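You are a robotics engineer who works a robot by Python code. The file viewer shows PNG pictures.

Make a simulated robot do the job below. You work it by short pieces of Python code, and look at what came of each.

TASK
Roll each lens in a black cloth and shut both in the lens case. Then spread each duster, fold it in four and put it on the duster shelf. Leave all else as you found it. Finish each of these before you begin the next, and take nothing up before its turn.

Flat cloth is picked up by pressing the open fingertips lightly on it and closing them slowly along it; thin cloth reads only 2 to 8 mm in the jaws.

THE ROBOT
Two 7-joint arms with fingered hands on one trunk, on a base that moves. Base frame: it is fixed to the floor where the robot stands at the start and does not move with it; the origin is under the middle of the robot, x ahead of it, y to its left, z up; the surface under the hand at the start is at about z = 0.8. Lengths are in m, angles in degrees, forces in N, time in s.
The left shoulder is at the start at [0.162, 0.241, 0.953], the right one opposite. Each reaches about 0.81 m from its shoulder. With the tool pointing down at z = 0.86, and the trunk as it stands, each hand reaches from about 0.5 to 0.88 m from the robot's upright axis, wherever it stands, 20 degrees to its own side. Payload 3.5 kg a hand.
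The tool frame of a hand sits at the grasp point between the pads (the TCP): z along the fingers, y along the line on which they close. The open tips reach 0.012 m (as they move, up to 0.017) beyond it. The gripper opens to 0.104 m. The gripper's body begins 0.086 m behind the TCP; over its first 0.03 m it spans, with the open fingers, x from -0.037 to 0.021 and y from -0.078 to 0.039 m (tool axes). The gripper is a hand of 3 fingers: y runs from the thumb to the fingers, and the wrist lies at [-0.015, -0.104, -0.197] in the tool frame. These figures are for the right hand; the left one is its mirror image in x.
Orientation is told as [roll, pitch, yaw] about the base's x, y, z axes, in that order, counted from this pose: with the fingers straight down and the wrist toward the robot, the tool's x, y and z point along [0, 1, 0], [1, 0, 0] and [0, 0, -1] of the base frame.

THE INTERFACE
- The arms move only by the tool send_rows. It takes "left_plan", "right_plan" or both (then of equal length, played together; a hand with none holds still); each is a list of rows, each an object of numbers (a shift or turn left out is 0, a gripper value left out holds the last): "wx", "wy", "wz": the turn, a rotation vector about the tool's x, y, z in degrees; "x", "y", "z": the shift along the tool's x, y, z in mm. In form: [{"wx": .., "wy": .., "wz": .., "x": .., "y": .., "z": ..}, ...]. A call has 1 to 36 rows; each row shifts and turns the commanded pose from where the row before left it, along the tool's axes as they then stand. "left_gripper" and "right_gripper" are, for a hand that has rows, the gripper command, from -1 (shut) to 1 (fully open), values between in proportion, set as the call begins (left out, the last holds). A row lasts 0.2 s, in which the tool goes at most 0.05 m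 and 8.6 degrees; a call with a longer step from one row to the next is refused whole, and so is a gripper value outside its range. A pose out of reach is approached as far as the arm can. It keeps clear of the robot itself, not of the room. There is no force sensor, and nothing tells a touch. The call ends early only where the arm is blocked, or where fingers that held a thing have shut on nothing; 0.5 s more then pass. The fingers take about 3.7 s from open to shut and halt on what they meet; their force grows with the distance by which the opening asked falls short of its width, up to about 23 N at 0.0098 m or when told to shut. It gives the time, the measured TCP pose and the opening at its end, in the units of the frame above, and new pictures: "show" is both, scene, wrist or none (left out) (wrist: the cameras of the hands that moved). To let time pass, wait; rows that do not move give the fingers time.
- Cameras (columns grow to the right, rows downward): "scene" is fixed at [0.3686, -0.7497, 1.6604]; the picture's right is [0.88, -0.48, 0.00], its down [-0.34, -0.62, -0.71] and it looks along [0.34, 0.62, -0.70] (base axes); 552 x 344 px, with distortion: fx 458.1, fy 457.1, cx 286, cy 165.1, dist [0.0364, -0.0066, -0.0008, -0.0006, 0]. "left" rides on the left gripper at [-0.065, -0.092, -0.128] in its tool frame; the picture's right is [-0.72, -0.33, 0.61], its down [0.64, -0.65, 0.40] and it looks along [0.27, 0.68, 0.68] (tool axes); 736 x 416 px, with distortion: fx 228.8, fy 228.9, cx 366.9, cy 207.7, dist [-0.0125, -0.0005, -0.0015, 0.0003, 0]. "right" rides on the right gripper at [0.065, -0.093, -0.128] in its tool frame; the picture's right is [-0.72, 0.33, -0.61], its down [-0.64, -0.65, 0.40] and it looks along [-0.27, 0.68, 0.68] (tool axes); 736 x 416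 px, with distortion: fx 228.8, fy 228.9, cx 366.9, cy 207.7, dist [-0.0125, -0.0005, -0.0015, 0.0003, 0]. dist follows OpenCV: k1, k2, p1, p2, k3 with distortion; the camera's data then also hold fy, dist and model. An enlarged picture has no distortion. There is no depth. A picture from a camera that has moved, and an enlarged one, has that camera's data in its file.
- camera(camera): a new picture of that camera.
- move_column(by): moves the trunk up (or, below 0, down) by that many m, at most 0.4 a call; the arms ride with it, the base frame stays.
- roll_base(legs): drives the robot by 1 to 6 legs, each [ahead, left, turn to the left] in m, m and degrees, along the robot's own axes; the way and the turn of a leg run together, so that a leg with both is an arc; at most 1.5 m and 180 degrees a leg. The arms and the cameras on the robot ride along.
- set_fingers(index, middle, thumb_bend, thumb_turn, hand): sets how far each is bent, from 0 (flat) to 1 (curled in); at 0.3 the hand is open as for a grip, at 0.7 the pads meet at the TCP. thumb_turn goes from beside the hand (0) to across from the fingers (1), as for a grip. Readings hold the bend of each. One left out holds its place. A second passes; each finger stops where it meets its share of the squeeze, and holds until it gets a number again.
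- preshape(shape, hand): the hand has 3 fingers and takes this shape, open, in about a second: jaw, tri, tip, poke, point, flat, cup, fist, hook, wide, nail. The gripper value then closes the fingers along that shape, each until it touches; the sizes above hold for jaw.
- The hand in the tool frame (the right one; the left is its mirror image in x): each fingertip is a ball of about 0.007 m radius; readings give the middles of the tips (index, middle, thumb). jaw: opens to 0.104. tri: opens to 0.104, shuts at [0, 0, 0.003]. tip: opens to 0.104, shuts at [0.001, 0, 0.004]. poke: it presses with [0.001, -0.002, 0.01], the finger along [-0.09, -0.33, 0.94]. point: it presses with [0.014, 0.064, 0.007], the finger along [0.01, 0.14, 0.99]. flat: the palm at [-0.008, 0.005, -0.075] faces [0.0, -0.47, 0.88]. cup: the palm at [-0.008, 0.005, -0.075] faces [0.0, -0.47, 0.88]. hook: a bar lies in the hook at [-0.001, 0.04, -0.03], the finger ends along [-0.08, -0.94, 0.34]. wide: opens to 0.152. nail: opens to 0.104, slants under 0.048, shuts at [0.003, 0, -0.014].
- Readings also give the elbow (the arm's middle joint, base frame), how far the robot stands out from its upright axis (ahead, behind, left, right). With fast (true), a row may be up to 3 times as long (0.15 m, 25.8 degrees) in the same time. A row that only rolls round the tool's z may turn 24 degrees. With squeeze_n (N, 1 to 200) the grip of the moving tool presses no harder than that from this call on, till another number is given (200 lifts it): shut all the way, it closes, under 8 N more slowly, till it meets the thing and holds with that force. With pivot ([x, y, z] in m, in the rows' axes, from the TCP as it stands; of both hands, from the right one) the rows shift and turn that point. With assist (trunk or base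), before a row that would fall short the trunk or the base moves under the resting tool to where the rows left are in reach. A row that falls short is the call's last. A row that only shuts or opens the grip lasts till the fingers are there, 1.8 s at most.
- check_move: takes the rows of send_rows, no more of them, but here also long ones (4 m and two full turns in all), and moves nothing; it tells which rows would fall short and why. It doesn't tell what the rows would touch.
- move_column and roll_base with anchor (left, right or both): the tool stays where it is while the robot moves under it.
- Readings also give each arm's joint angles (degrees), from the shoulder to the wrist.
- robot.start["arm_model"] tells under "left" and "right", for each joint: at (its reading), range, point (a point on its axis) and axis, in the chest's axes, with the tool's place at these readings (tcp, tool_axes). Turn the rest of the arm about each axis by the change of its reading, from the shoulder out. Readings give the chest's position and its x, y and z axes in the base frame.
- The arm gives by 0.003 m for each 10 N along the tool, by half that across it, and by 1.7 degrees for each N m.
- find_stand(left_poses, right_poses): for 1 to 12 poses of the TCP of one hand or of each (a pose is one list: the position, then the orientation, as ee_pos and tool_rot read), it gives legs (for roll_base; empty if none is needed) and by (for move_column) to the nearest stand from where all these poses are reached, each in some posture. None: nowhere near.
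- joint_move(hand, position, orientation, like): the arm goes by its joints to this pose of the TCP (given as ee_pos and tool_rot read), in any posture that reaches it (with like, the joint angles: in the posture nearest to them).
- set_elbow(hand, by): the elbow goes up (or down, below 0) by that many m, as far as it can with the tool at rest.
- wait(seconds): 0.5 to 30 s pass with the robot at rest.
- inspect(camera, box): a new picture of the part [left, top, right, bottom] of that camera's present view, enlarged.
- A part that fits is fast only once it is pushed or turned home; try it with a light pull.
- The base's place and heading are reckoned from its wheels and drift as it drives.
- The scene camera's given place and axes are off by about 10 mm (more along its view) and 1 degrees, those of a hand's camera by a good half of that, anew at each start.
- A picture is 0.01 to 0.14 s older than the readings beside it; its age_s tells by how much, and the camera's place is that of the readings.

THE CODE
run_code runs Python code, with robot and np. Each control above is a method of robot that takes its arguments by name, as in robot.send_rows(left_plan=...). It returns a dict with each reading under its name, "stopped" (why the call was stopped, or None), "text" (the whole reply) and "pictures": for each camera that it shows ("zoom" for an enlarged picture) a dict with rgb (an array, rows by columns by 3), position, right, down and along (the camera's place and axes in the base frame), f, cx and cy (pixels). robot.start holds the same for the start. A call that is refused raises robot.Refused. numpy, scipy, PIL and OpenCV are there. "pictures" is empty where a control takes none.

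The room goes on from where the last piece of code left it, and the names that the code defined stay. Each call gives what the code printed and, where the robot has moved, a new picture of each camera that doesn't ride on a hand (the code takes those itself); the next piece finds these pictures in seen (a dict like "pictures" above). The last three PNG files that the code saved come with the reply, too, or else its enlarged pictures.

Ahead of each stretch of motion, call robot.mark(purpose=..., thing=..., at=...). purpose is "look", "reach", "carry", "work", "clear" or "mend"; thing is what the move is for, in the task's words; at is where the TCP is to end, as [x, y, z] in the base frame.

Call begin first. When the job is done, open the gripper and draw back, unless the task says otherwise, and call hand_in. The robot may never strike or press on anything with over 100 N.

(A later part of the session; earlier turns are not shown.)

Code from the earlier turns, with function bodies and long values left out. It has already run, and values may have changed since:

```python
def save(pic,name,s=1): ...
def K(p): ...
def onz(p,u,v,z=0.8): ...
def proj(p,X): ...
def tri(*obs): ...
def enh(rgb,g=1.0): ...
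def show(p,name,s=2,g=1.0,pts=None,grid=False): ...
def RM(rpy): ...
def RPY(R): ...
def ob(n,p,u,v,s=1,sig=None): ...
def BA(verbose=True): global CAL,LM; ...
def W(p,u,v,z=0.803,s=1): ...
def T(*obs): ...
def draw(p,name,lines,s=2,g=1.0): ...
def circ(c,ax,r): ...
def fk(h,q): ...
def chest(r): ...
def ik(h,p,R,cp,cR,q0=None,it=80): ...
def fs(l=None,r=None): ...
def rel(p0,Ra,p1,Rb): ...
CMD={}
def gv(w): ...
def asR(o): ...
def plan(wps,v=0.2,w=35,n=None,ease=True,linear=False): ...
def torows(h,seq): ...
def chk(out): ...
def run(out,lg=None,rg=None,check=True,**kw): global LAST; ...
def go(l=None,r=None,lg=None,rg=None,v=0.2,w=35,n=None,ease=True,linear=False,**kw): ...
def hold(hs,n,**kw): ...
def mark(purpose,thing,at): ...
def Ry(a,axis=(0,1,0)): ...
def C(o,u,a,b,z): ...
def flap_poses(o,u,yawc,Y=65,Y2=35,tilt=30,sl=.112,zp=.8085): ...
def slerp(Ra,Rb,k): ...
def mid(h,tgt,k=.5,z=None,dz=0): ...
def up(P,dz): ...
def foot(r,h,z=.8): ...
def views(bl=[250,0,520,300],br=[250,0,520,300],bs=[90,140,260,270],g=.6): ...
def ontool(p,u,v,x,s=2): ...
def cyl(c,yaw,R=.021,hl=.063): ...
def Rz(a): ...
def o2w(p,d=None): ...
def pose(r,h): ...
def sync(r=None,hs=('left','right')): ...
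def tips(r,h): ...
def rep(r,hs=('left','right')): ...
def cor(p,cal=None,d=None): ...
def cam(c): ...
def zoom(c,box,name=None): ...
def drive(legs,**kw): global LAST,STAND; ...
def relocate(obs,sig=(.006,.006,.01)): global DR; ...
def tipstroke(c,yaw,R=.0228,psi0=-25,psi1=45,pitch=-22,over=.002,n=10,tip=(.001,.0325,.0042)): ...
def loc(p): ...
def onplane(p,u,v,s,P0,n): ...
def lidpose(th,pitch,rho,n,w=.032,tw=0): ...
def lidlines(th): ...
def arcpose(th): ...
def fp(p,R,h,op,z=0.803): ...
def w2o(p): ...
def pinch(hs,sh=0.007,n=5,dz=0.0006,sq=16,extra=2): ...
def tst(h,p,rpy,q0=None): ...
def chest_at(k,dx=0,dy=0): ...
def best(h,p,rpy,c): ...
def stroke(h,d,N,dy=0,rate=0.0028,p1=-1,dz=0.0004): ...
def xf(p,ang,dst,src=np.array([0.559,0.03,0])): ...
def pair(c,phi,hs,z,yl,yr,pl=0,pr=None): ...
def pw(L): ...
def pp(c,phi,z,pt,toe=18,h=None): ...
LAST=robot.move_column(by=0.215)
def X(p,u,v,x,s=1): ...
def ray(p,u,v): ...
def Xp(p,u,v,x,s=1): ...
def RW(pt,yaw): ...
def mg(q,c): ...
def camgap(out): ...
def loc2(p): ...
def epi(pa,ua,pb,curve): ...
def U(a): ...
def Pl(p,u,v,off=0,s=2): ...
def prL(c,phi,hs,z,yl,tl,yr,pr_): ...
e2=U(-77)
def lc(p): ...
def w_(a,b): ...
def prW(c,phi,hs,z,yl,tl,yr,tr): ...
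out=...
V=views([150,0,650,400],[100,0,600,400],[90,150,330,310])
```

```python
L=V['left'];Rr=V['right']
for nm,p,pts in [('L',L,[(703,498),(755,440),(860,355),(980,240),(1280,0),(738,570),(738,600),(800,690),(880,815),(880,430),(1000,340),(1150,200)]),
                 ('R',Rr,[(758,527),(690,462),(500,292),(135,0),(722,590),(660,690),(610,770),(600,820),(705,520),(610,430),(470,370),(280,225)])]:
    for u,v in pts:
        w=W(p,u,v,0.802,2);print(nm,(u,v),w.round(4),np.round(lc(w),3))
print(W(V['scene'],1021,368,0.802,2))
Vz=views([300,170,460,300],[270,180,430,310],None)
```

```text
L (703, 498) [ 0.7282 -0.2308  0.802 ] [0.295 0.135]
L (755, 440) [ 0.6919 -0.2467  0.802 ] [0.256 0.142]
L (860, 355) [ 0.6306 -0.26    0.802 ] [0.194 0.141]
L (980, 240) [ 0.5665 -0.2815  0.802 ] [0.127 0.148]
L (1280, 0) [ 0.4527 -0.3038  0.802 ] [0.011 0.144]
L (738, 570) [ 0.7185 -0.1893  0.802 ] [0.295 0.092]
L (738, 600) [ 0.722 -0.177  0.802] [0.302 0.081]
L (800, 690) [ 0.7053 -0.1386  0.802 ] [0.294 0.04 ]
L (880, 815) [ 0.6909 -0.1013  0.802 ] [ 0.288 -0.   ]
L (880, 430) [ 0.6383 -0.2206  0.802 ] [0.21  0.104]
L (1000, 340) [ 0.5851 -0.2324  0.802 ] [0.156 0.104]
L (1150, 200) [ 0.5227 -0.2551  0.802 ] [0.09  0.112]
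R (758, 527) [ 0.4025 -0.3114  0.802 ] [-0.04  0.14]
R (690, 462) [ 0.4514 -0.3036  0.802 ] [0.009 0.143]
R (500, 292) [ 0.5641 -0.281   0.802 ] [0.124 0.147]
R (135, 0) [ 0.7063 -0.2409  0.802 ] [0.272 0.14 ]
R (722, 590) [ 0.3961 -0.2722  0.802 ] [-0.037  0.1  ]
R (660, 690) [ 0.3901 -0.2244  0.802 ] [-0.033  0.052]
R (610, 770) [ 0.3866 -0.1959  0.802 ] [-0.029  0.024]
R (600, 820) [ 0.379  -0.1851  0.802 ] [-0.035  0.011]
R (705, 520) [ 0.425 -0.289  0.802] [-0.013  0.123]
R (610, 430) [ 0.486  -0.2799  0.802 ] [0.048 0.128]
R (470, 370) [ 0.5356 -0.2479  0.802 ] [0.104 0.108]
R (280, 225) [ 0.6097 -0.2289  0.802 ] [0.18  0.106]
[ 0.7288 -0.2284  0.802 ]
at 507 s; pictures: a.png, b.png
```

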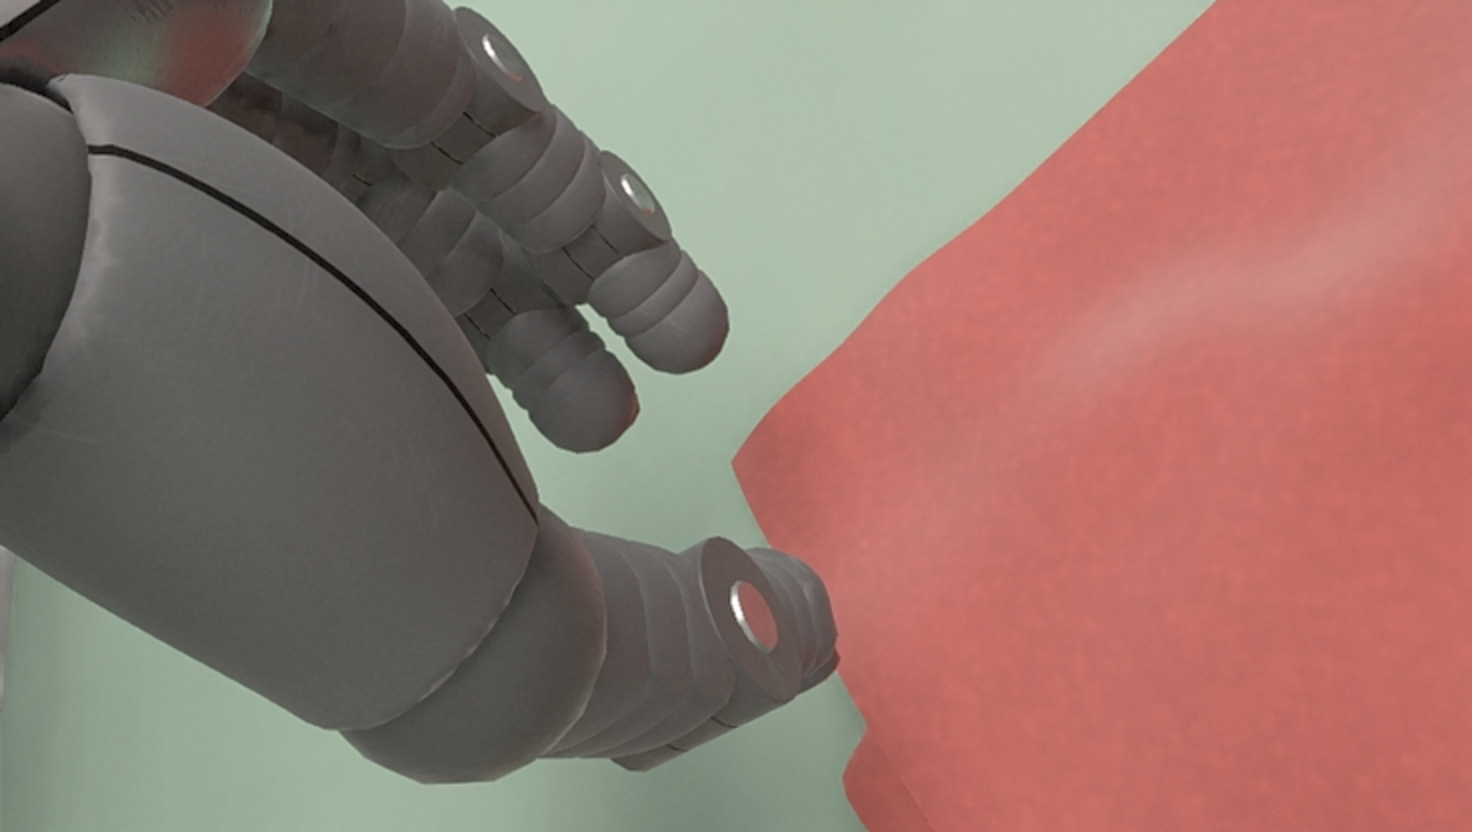

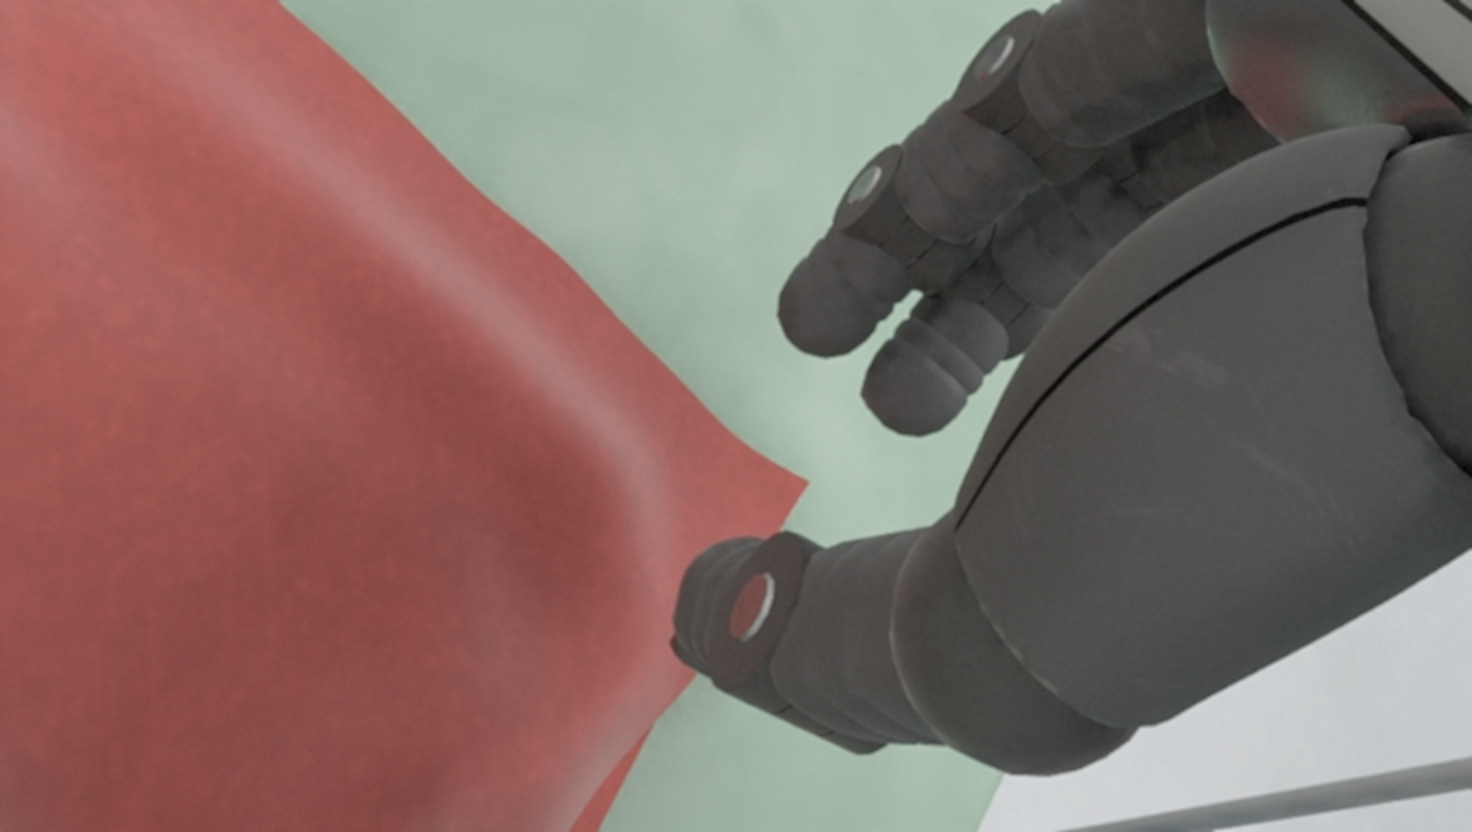

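```python
a=np.r_[w_(0.276,0.108)[:2],0.810];b=np.r_[w_(-0.023,0.113)[:2],0.810]
print(a,b)
mark('mend','red duster',a)
r=go(l=[(a+[0,0,0.015],[0,0,-77]),(a,[0,0,-77])],r=[(b+[0,0,0.015],[0,0,-77]),(b,[0,0,-77])],v=0.06,lg=gv(0.025),rg=gv(0.025))
Vz=views([300,130,480,290],[250,140,430,300],None)
```

```text
[ 0.7033 -0.2093  0.81  ] [ 0.413  -0.2814  0.81  ]
left [ 0.7044 -0.2101  0.8132] [ -0.2   0.1 -76.9] err [ 1.1 -0.7  3.2] [0.1 0.2 0.1] w 0.0254 tips [[-0.0069, 0.0172, 0.0034], [0.0111, 0.0194, 0.0039], [0.0004, -0.0195, 0.0032]] q [72.3, 9.6, -96.9, 40.0, 119.9, -44.1, -66.1]
right [ 0.4137 -0.2814  0.8128] [  0.3   0.  -77. ] err [ 0.7 -0.   2.8] [ 0.1 -0.3  0. ] w 0.0264 tips [[0.006, 0.0192, 0.004], [-0.0111, 0.0199, 0.0039], [-0.0003, -0.0199, 0.0029]] q [63.0, -4.3, -109.9, 95.5, -120.3, 115.4, 7.2]
t 508.3 stopped None chest [0.1693, -0.2514, 1.2507] base [0.1319, -0.2549, -0.6]
at 509 s; pictures: scene, a.png, b.png
```

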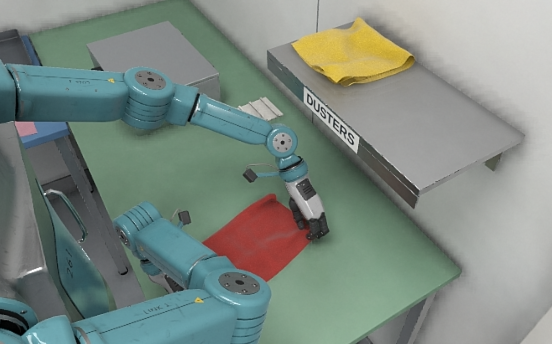

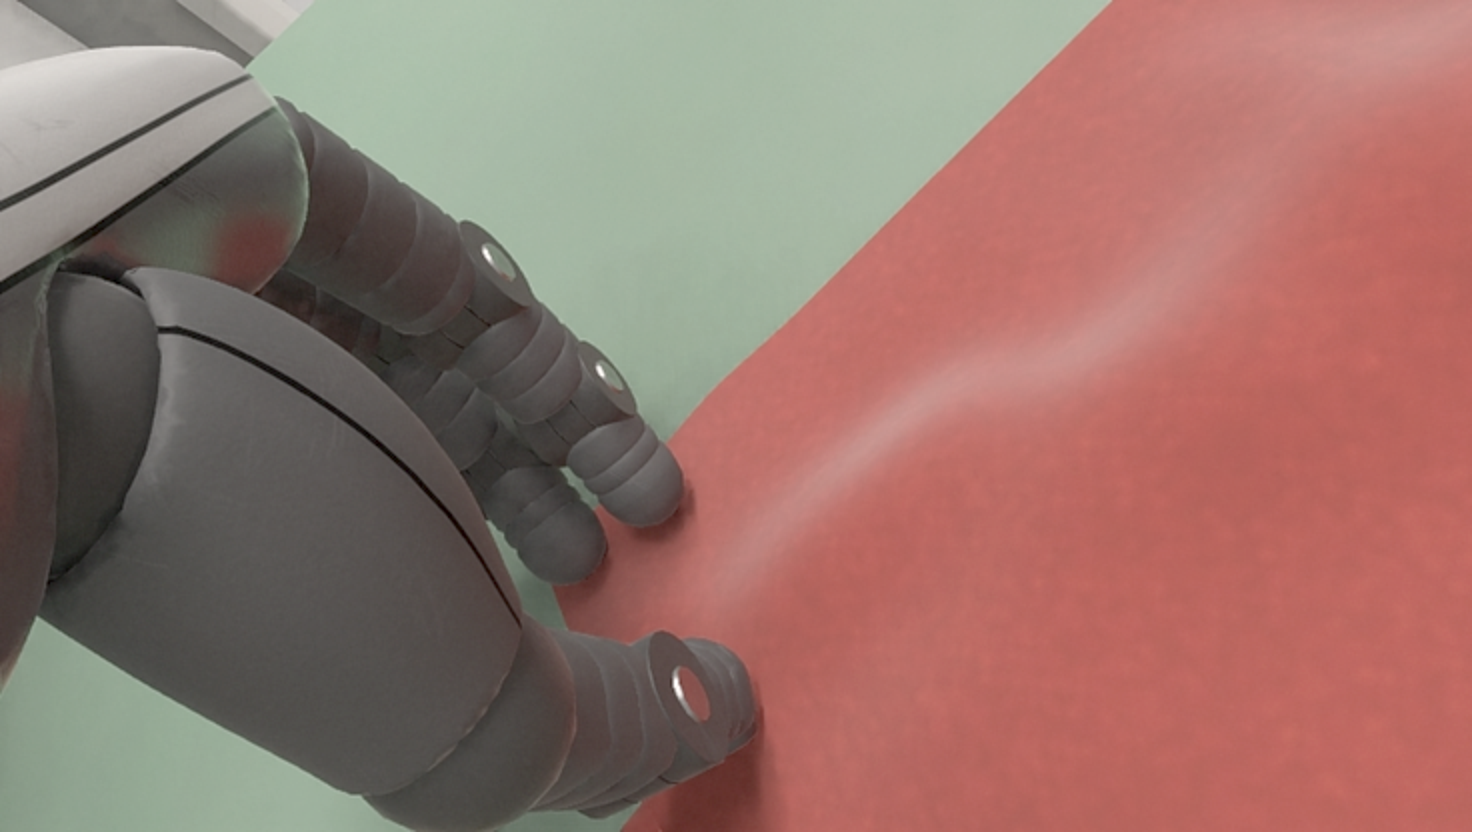

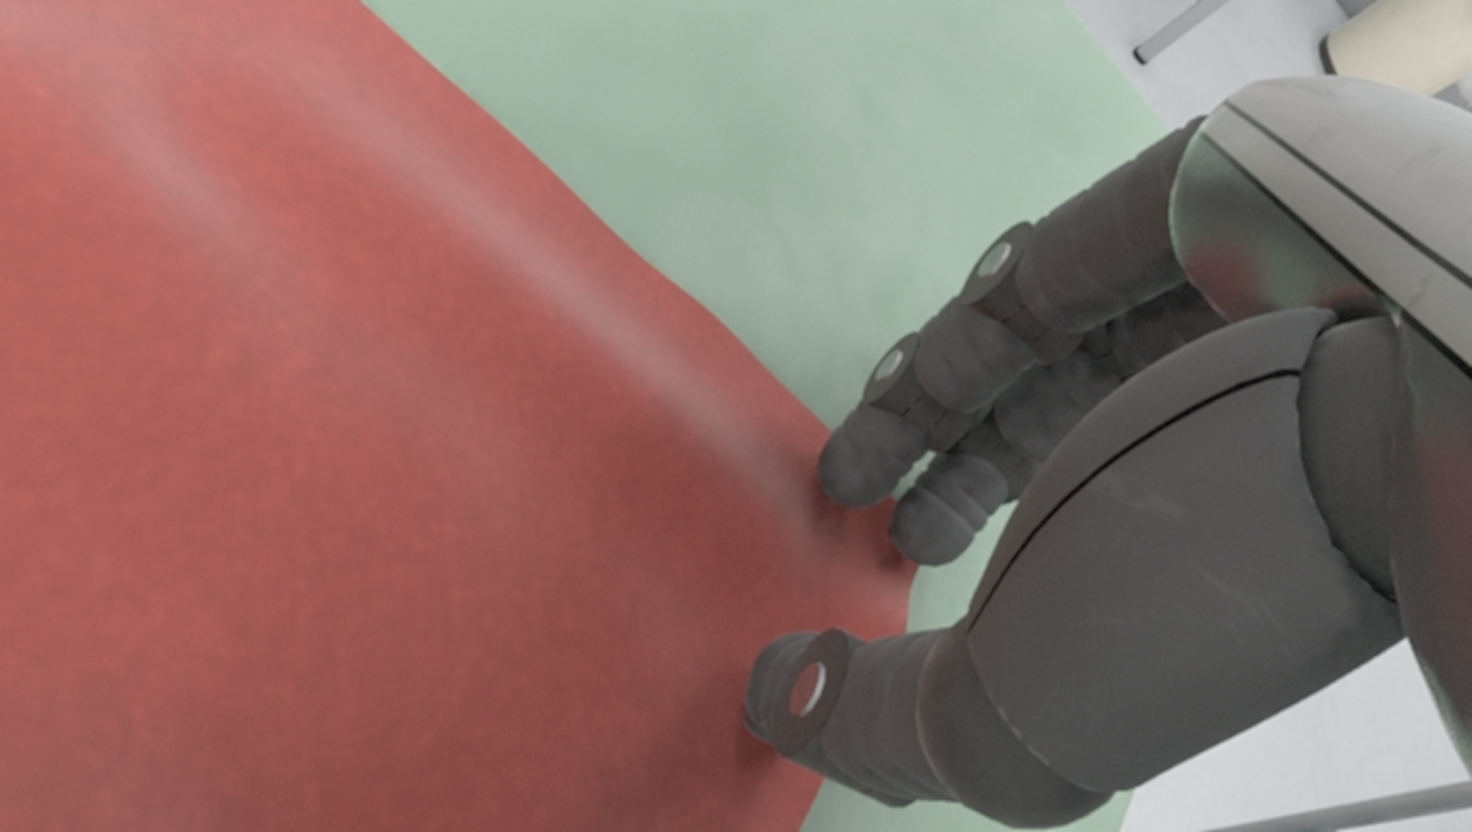

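```python
r=pinch(['left','right'],sh=-0.008,n=4,dz=0.0004,sq=16,extra=2)
Vz=views([300,130,480,290],[250,140,430,300],None)
```

```text
left [ 0.7014 -0.2026  0.8121] [ -0.2  -0.1 -77. ] err [-0.1 -1.1  1.7] [-0.1  0.2  0. ] w 0.0077 tips [[-0.0048, 0.0099, 0.0035], [0.0111, 0.0082, 0.0017], [-0.0009, -0.0054, -0.0007]] q [72.2, 11.7, -96.9, 42.9, 119.4, -43.4, -65.6]
right [ 0.4127 -0.2742  0.8134] [  0.3  -0.1 -77.1] err [ 1.4 -0.5  3. ] [-0.  -0.3 -0.1] w 0.0 tips [[0.0045, 0.0025, 0.0037], [-0.0107, 0.0012, 0.0038], [-0.0009, -0.0101, 0.0024]] q [62.8, -5.7, -109.7, 94.1, -120.1, 115.7, 7.3]
t 510.4 stopped None chest [0.1696, -0.2514, 1.2505] base [0.1319, -0.2549, -0.6]
at 510 s; pictures: scene, a.png, b.png
```

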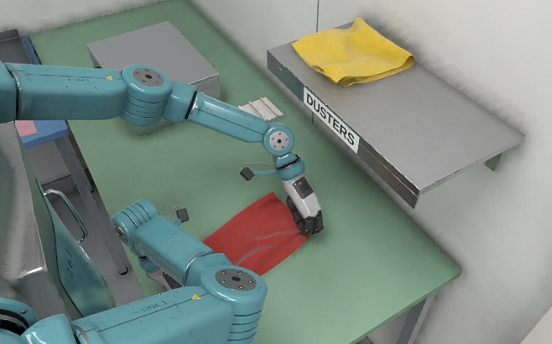

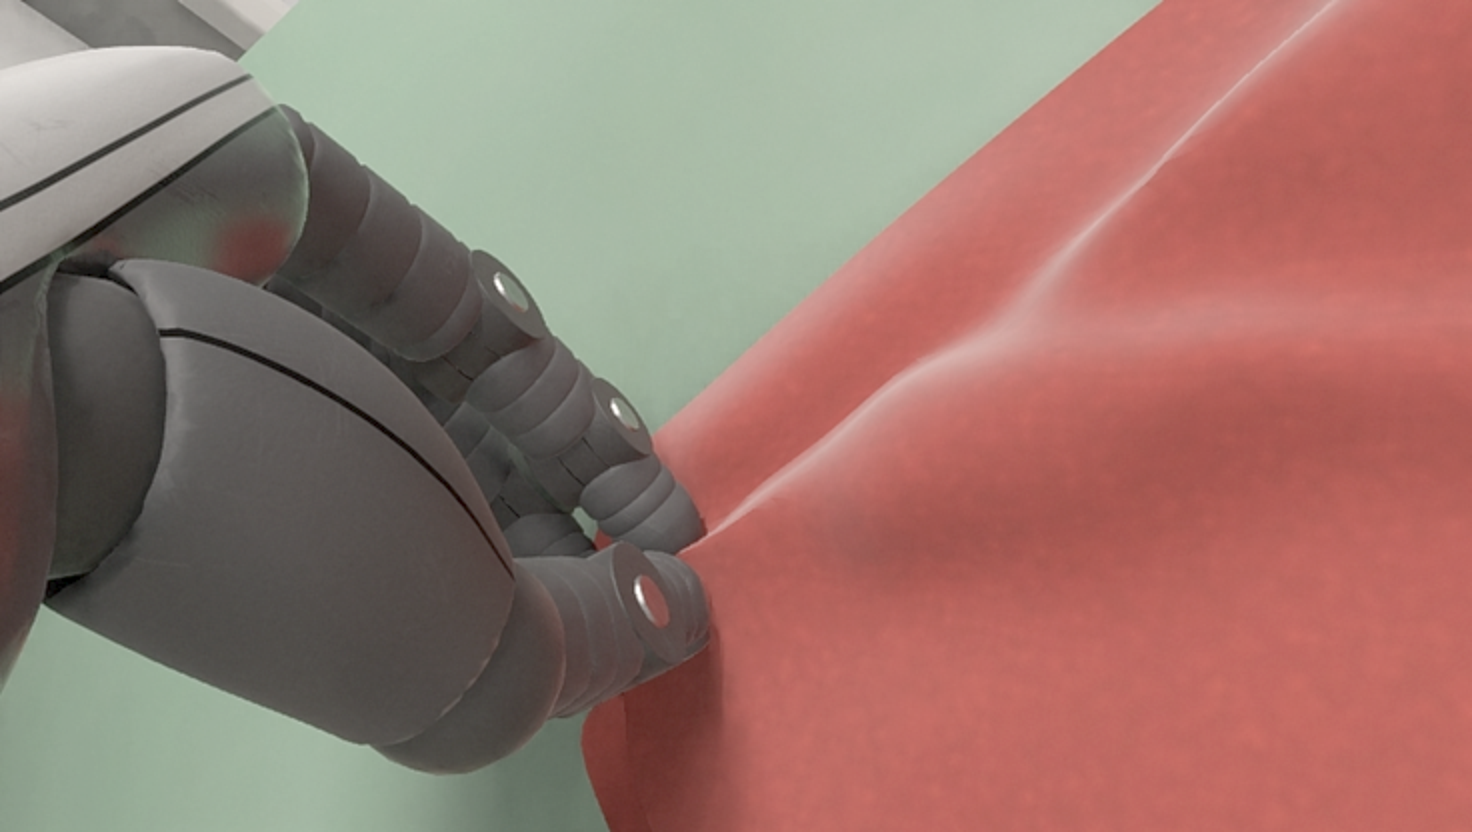

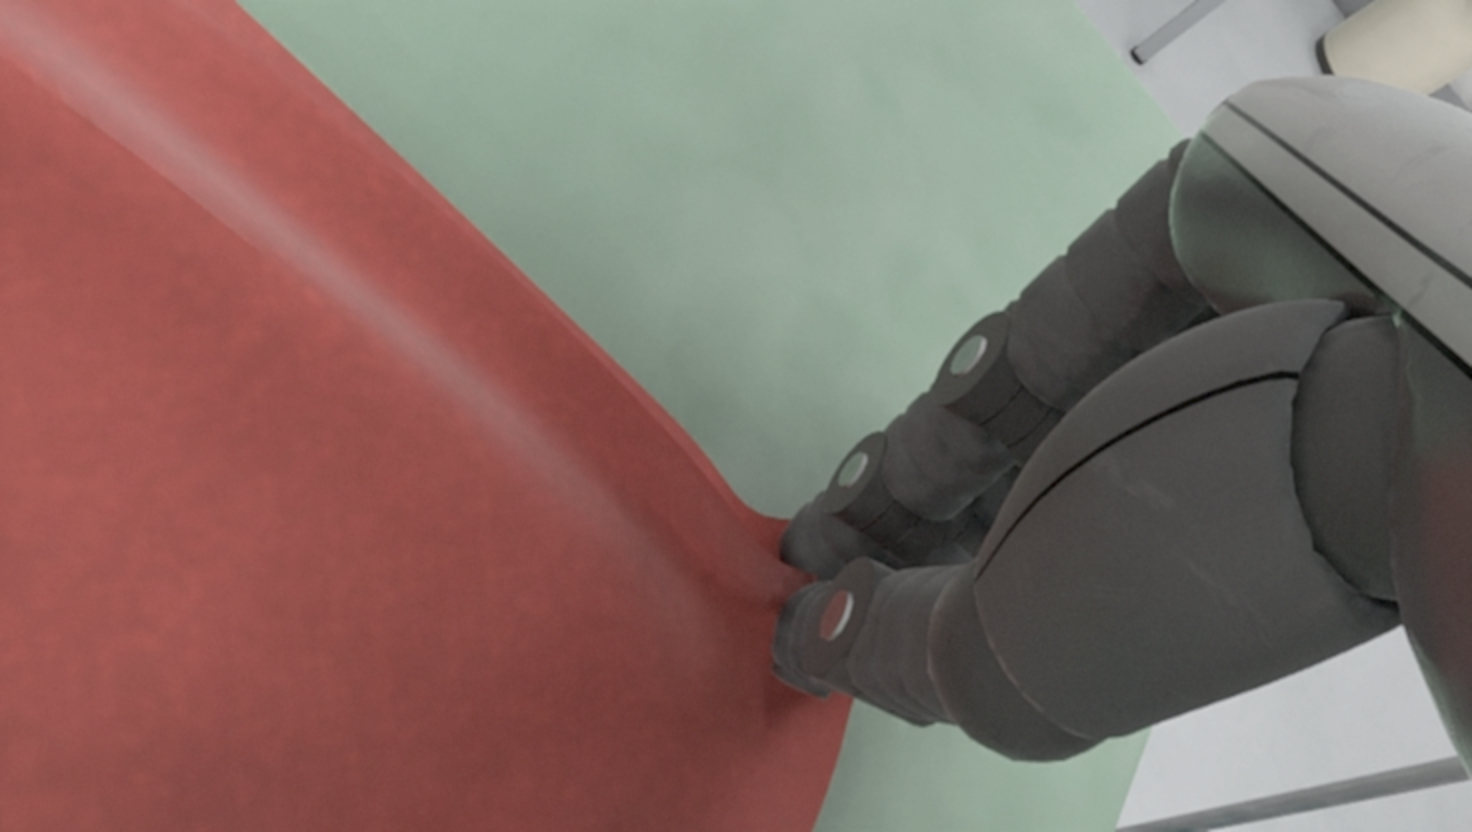

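```python
pl_,Rl_=CMD['left'];pr_,Rr_=CMD['right']
d=np.r_[-e2*0.012,0.05]
r=go(l=[(pl_+[0,0,0.015],Rl_),(pl_+d,Rl_)],r=[(pr_+[0,0,0.015],Rr_),(pr_+d,Rr_)],v=0.07)
V=views([200,50,600,380],[150,50,550,380],[170,160,350,290])
```

```text
left [ 0.6986 -0.1899  0.8601] [ -0.1   0.1 -77. ] err [-0.1 -0.1 -0.3] [0.1 0.1 0. ] w 0.0037 tips [[-0.0073, 0.0086, 0.004], [0.0115, 0.0051, 0.0024], [-0.0012, -0.0034, -0.0003]] q [78.9, 19.2, -99.7, 57.2, 116.8, -42.9, -55.9]
right [ 0.4096 -0.2624  0.8598] [  0.1  -0.3 -77. ] err [ 1.1 -0.4 -0.6] [-0.3 -0.2  0. ] w 0.0 tips [[0.0045, 0.0025, 0.0037], [-0.01, 0.0008, 0.0032], [-0.0009, -0.0101, 0.0024]] q [72.1, -9.3, -110.1, 98.6, -107.8, 115.2, 13.1]
t 512.2 stopped None chest [0.1705, -0.2515, 1.2501] base [0.1319, -0.2549, -0.6]
at 513 s; pictures: scene, a.png, b.png, c.png
```

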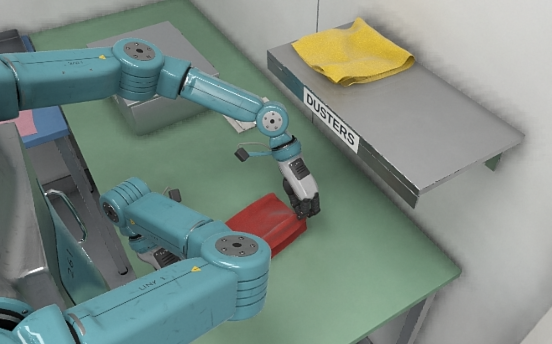

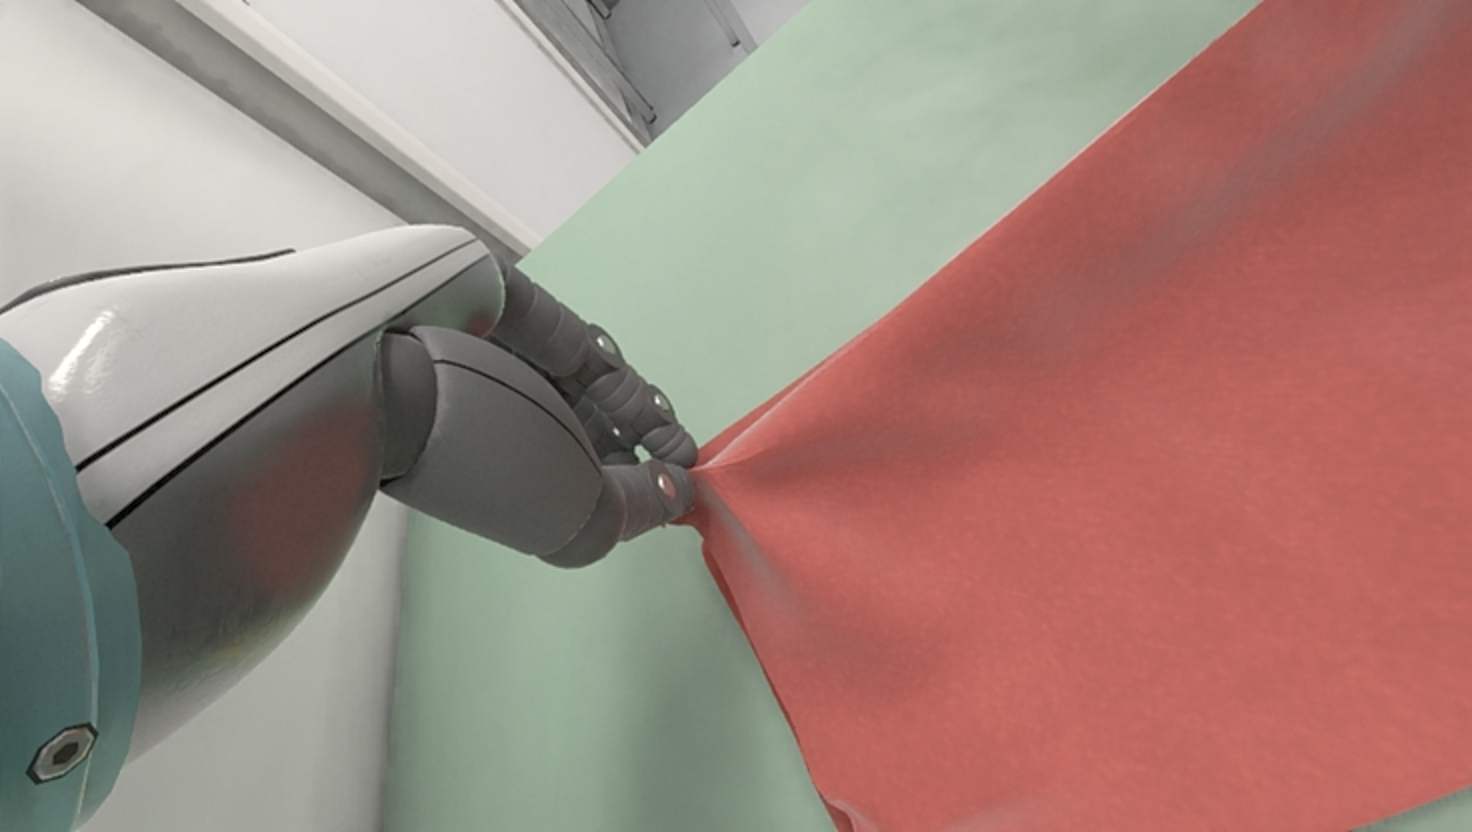

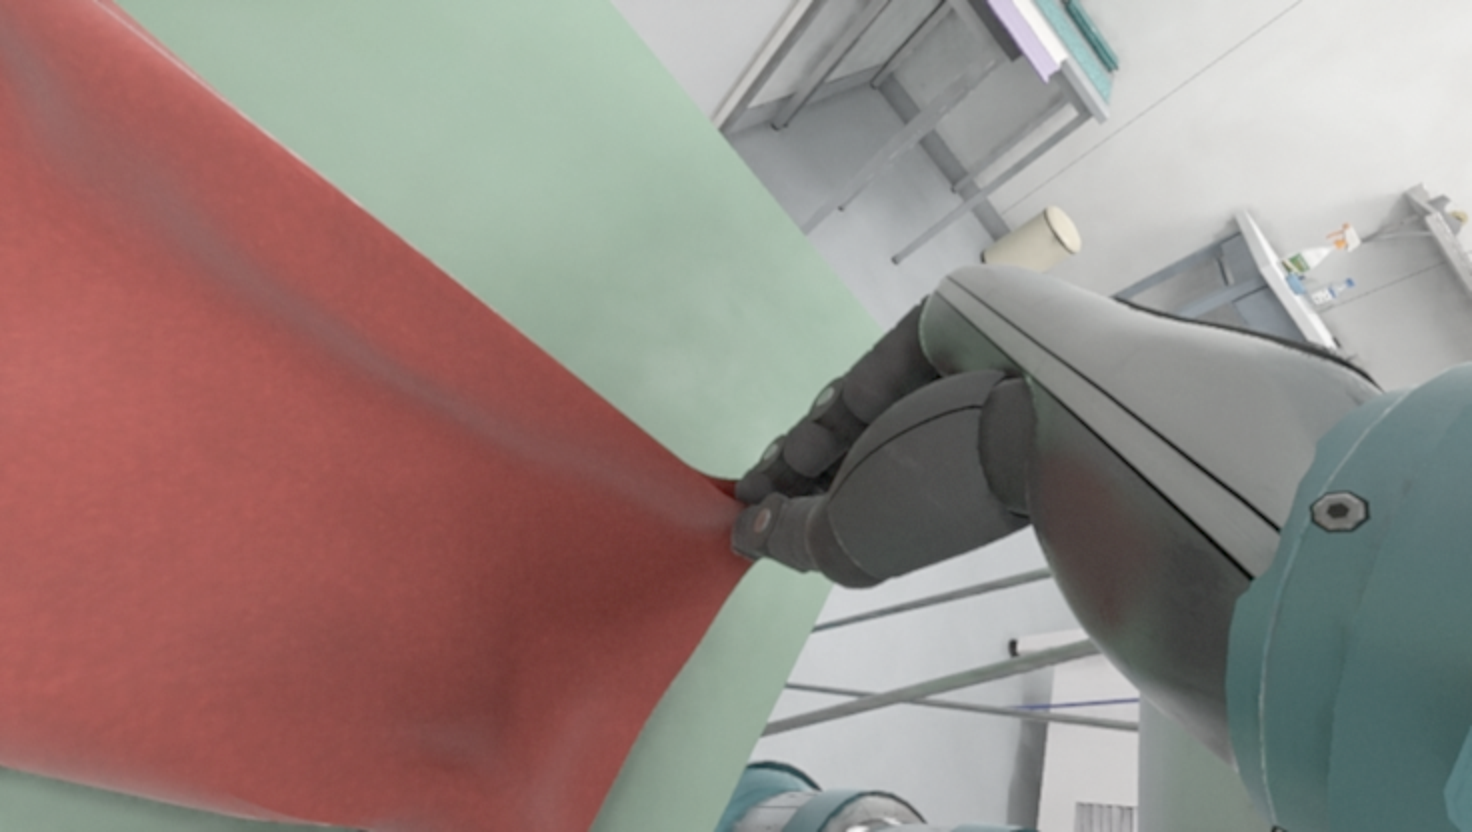

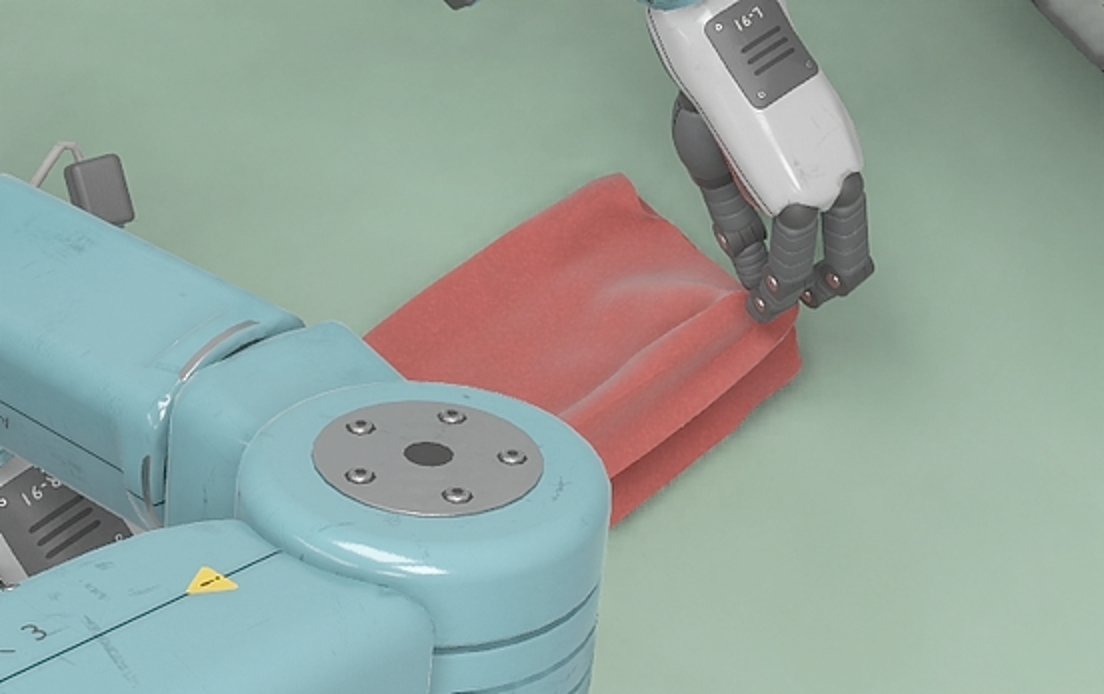

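```python
c=chest(LAST)
hs_=0.148
q1=prW((0.553,-0.232),16,hs_,0.93,-75,-6,-72,8)
q2=prW((0.553,-0.245),19,hs_,0.99,-72,-15,-65,16)
q3=prW((0.557,-0.30),23,hs_,1.07,-68,-25,-58,22)
q4=prW((0.562,-0.345),25,hs_,1.135,-65,-30,-55,22)
for q in (q1,q2,q3,q4): print(q[0][0].round(3),q[1][0].round(3),mg(q,c))
out=plan(pw([q1,q2,q3,q4]),v=0.12);print(len(out['left']),chk(out),min(camgap(out)))
```

```text
[ 0.695 -0.191  0.93 ] [ 0.411 -0.273  0.93 ] [50.3, 11.8]
[ 0.693 -0.197  0.99 ] [ 0.413 -0.293  0.99 ] [52.8, 18.3]
[ 0.693 -0.242  1.07 ] [ 0.421 -0.358  1.07 ] [43.8, 20.3]
[ 0.696 -0.282  1.135] [ 0.428 -0.408  1.135] [44.4, 16.5]
16 ['every row is in reach'] 0.102
at 513 s; pictures: scene
```

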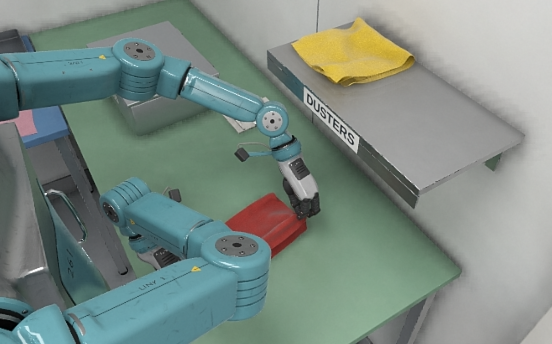

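```python
mark('mend','red duster',q2[0][0])
out=plan(pw([q1,q2]),v=0.12)
r=run(out)
V=views([150,0,736,416],[0,0,586,416],[130,140,350,320])
```

```text
left [ 0.6932 -0.1967  0.9898] [ 14.4  -4.5 -72.8] err [ 0.3  0.1 -0.2] [ 0.1 -0.1 -0.2] w 0.0028 tips [[-0.0073, 0.0086, 0.004], [0.0105, 0.0066, 0.004], [-0.0002, -0.0017, 0.0]] q [103.5, 30.1, -115.2, 92.2, 92.2, -25.2, -15.1]
right [ 0.4136 -0.2937  0.9897] [-14.5   6.6 -66.1] err [ 0.5 -0.5 -0.3] [-0.1 -0.1 -0.2] w 0.0 tips [[0.0045, 0.0025, 0.0037], [-0.01, 0.0008, 0.0032], [-0.0009, -0.0101, 0.0024]] q [95.7, 0.1, -100.4, 113.6, -81.4, 111.1, -3.9]
t 515.0 stopped None chest [0.1708, -0.2515, 1.2495] base [0.1319, -0.2549, -0.6]
at 516 s; pictures: scene, a.png, b.png, c.png
```

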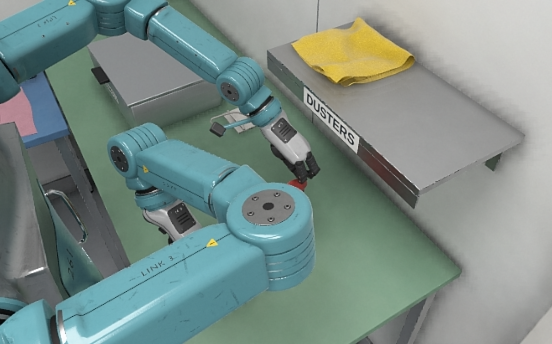

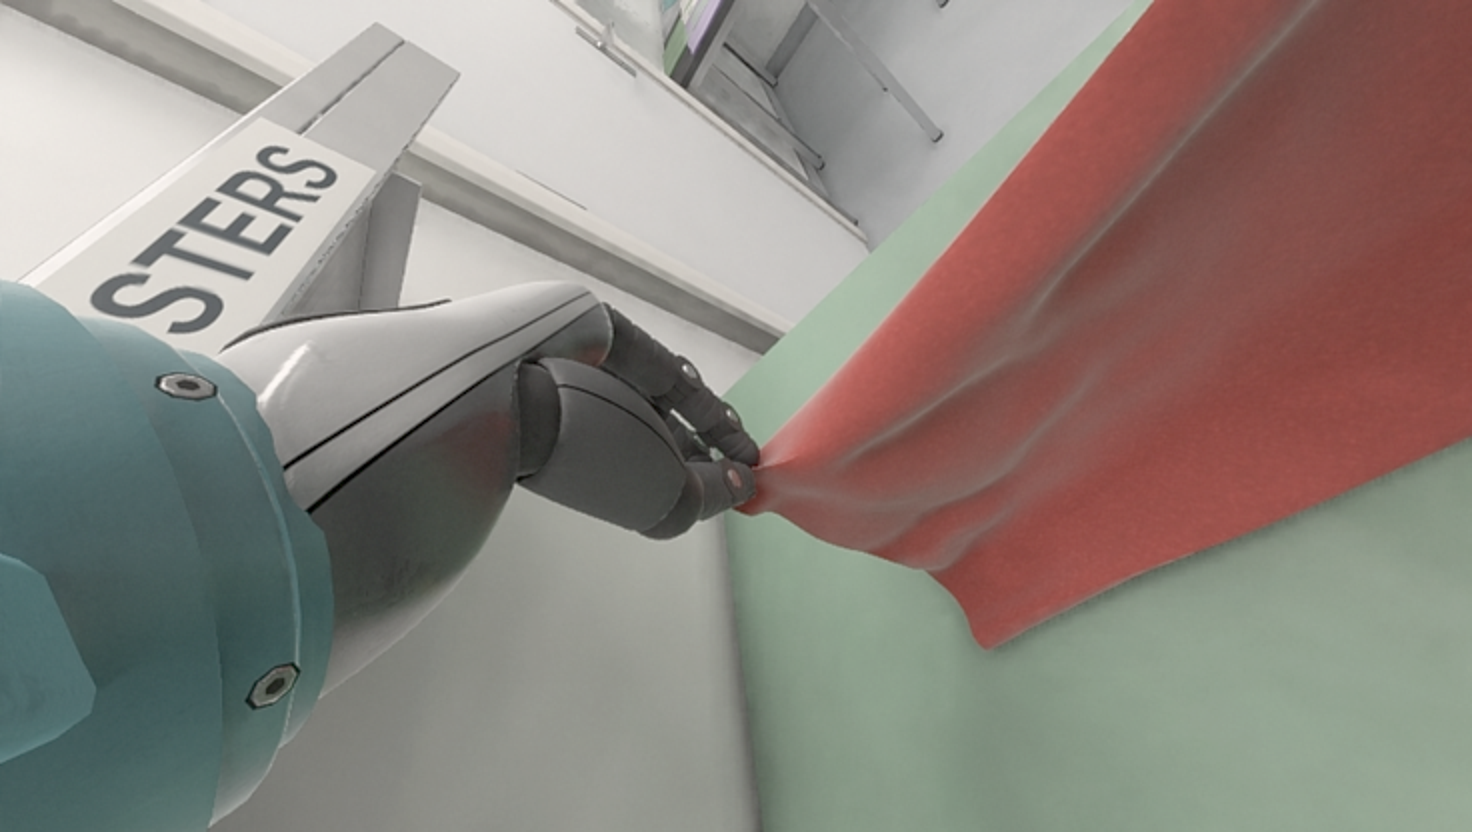

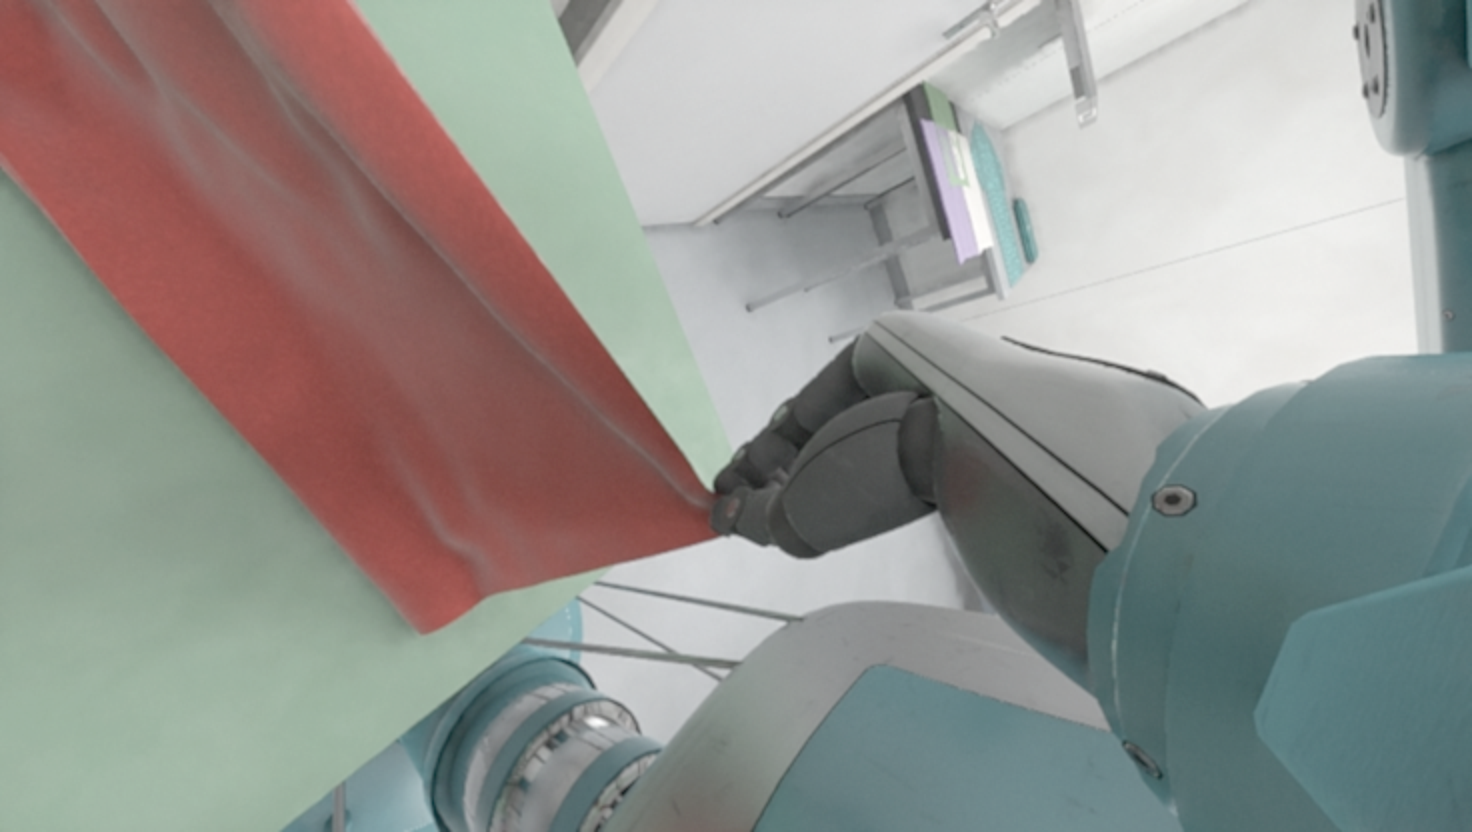

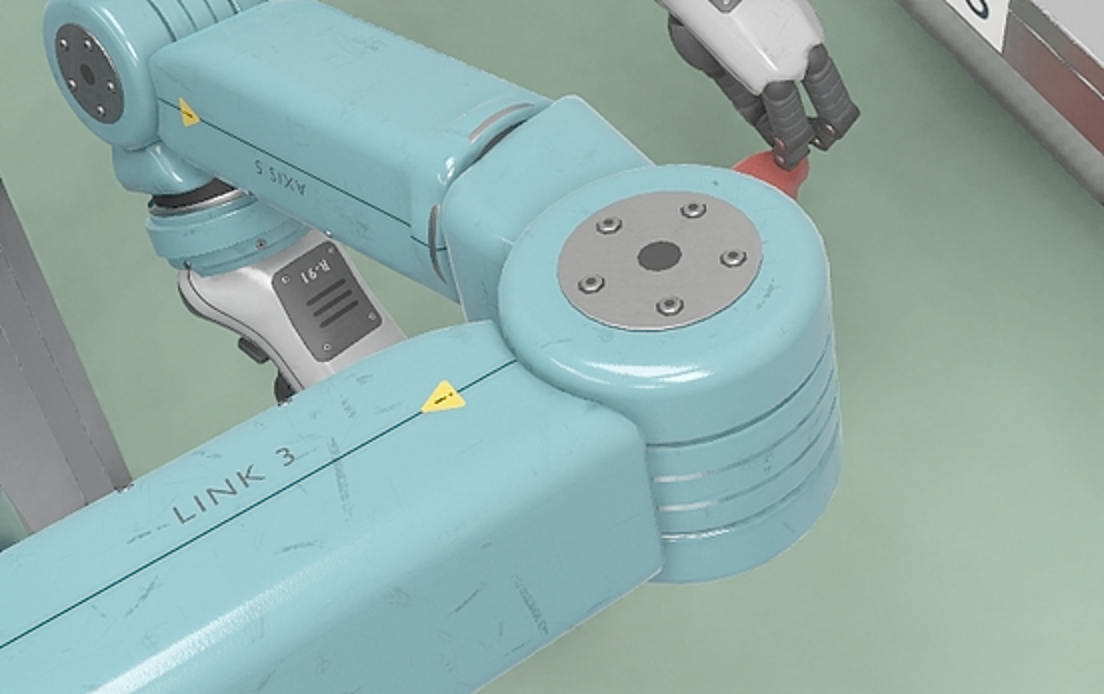

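```python
mark('mend','red duster',q4[0][0])
out=plan(pw([q3,q4]),v=0.11)
r=run(out)
V=views([300,50,650,400],[100,50,450,400],[130,100,420,320])
```

```text
left [ 0.6961 -0.2832  1.1347] [ 27.4 -12.3 -68.1] err [-0.1 -0.7 -0.3] [-0.2  0.2 -0.1] w 0.0028 tips [[-0.0073, 0.0086, 0.004], [0.0105, 0.0066, 0.004], [-0.0002, -0.0017, 0.0]] q [114.9, 22.2, -106.1, 100.6, 59.9, -37.3, 26.5]
right [ 0.4279 -0.4078  1.1352] [-18.4  12.1 -57.3] err [ 0.  -0.3  0.2] [-0.3 -0.1 -0.2] w 0.0 tips [[0.0045, 0.0025, 0.0037], [-0.01, 0.0008, 0.0032], [-0.0009, -0.0101, 0.0024]] q [134.5, 25.3, -106.5, 128.1, -59.8, 101.1, -37.6]
t 518.3 stopped None chest [0.1706, -0.2515, 1.25] base [0.1319, -0.2549, -0.6]
at 519 s; pictures: scene, a.png, b.png, c.png
```

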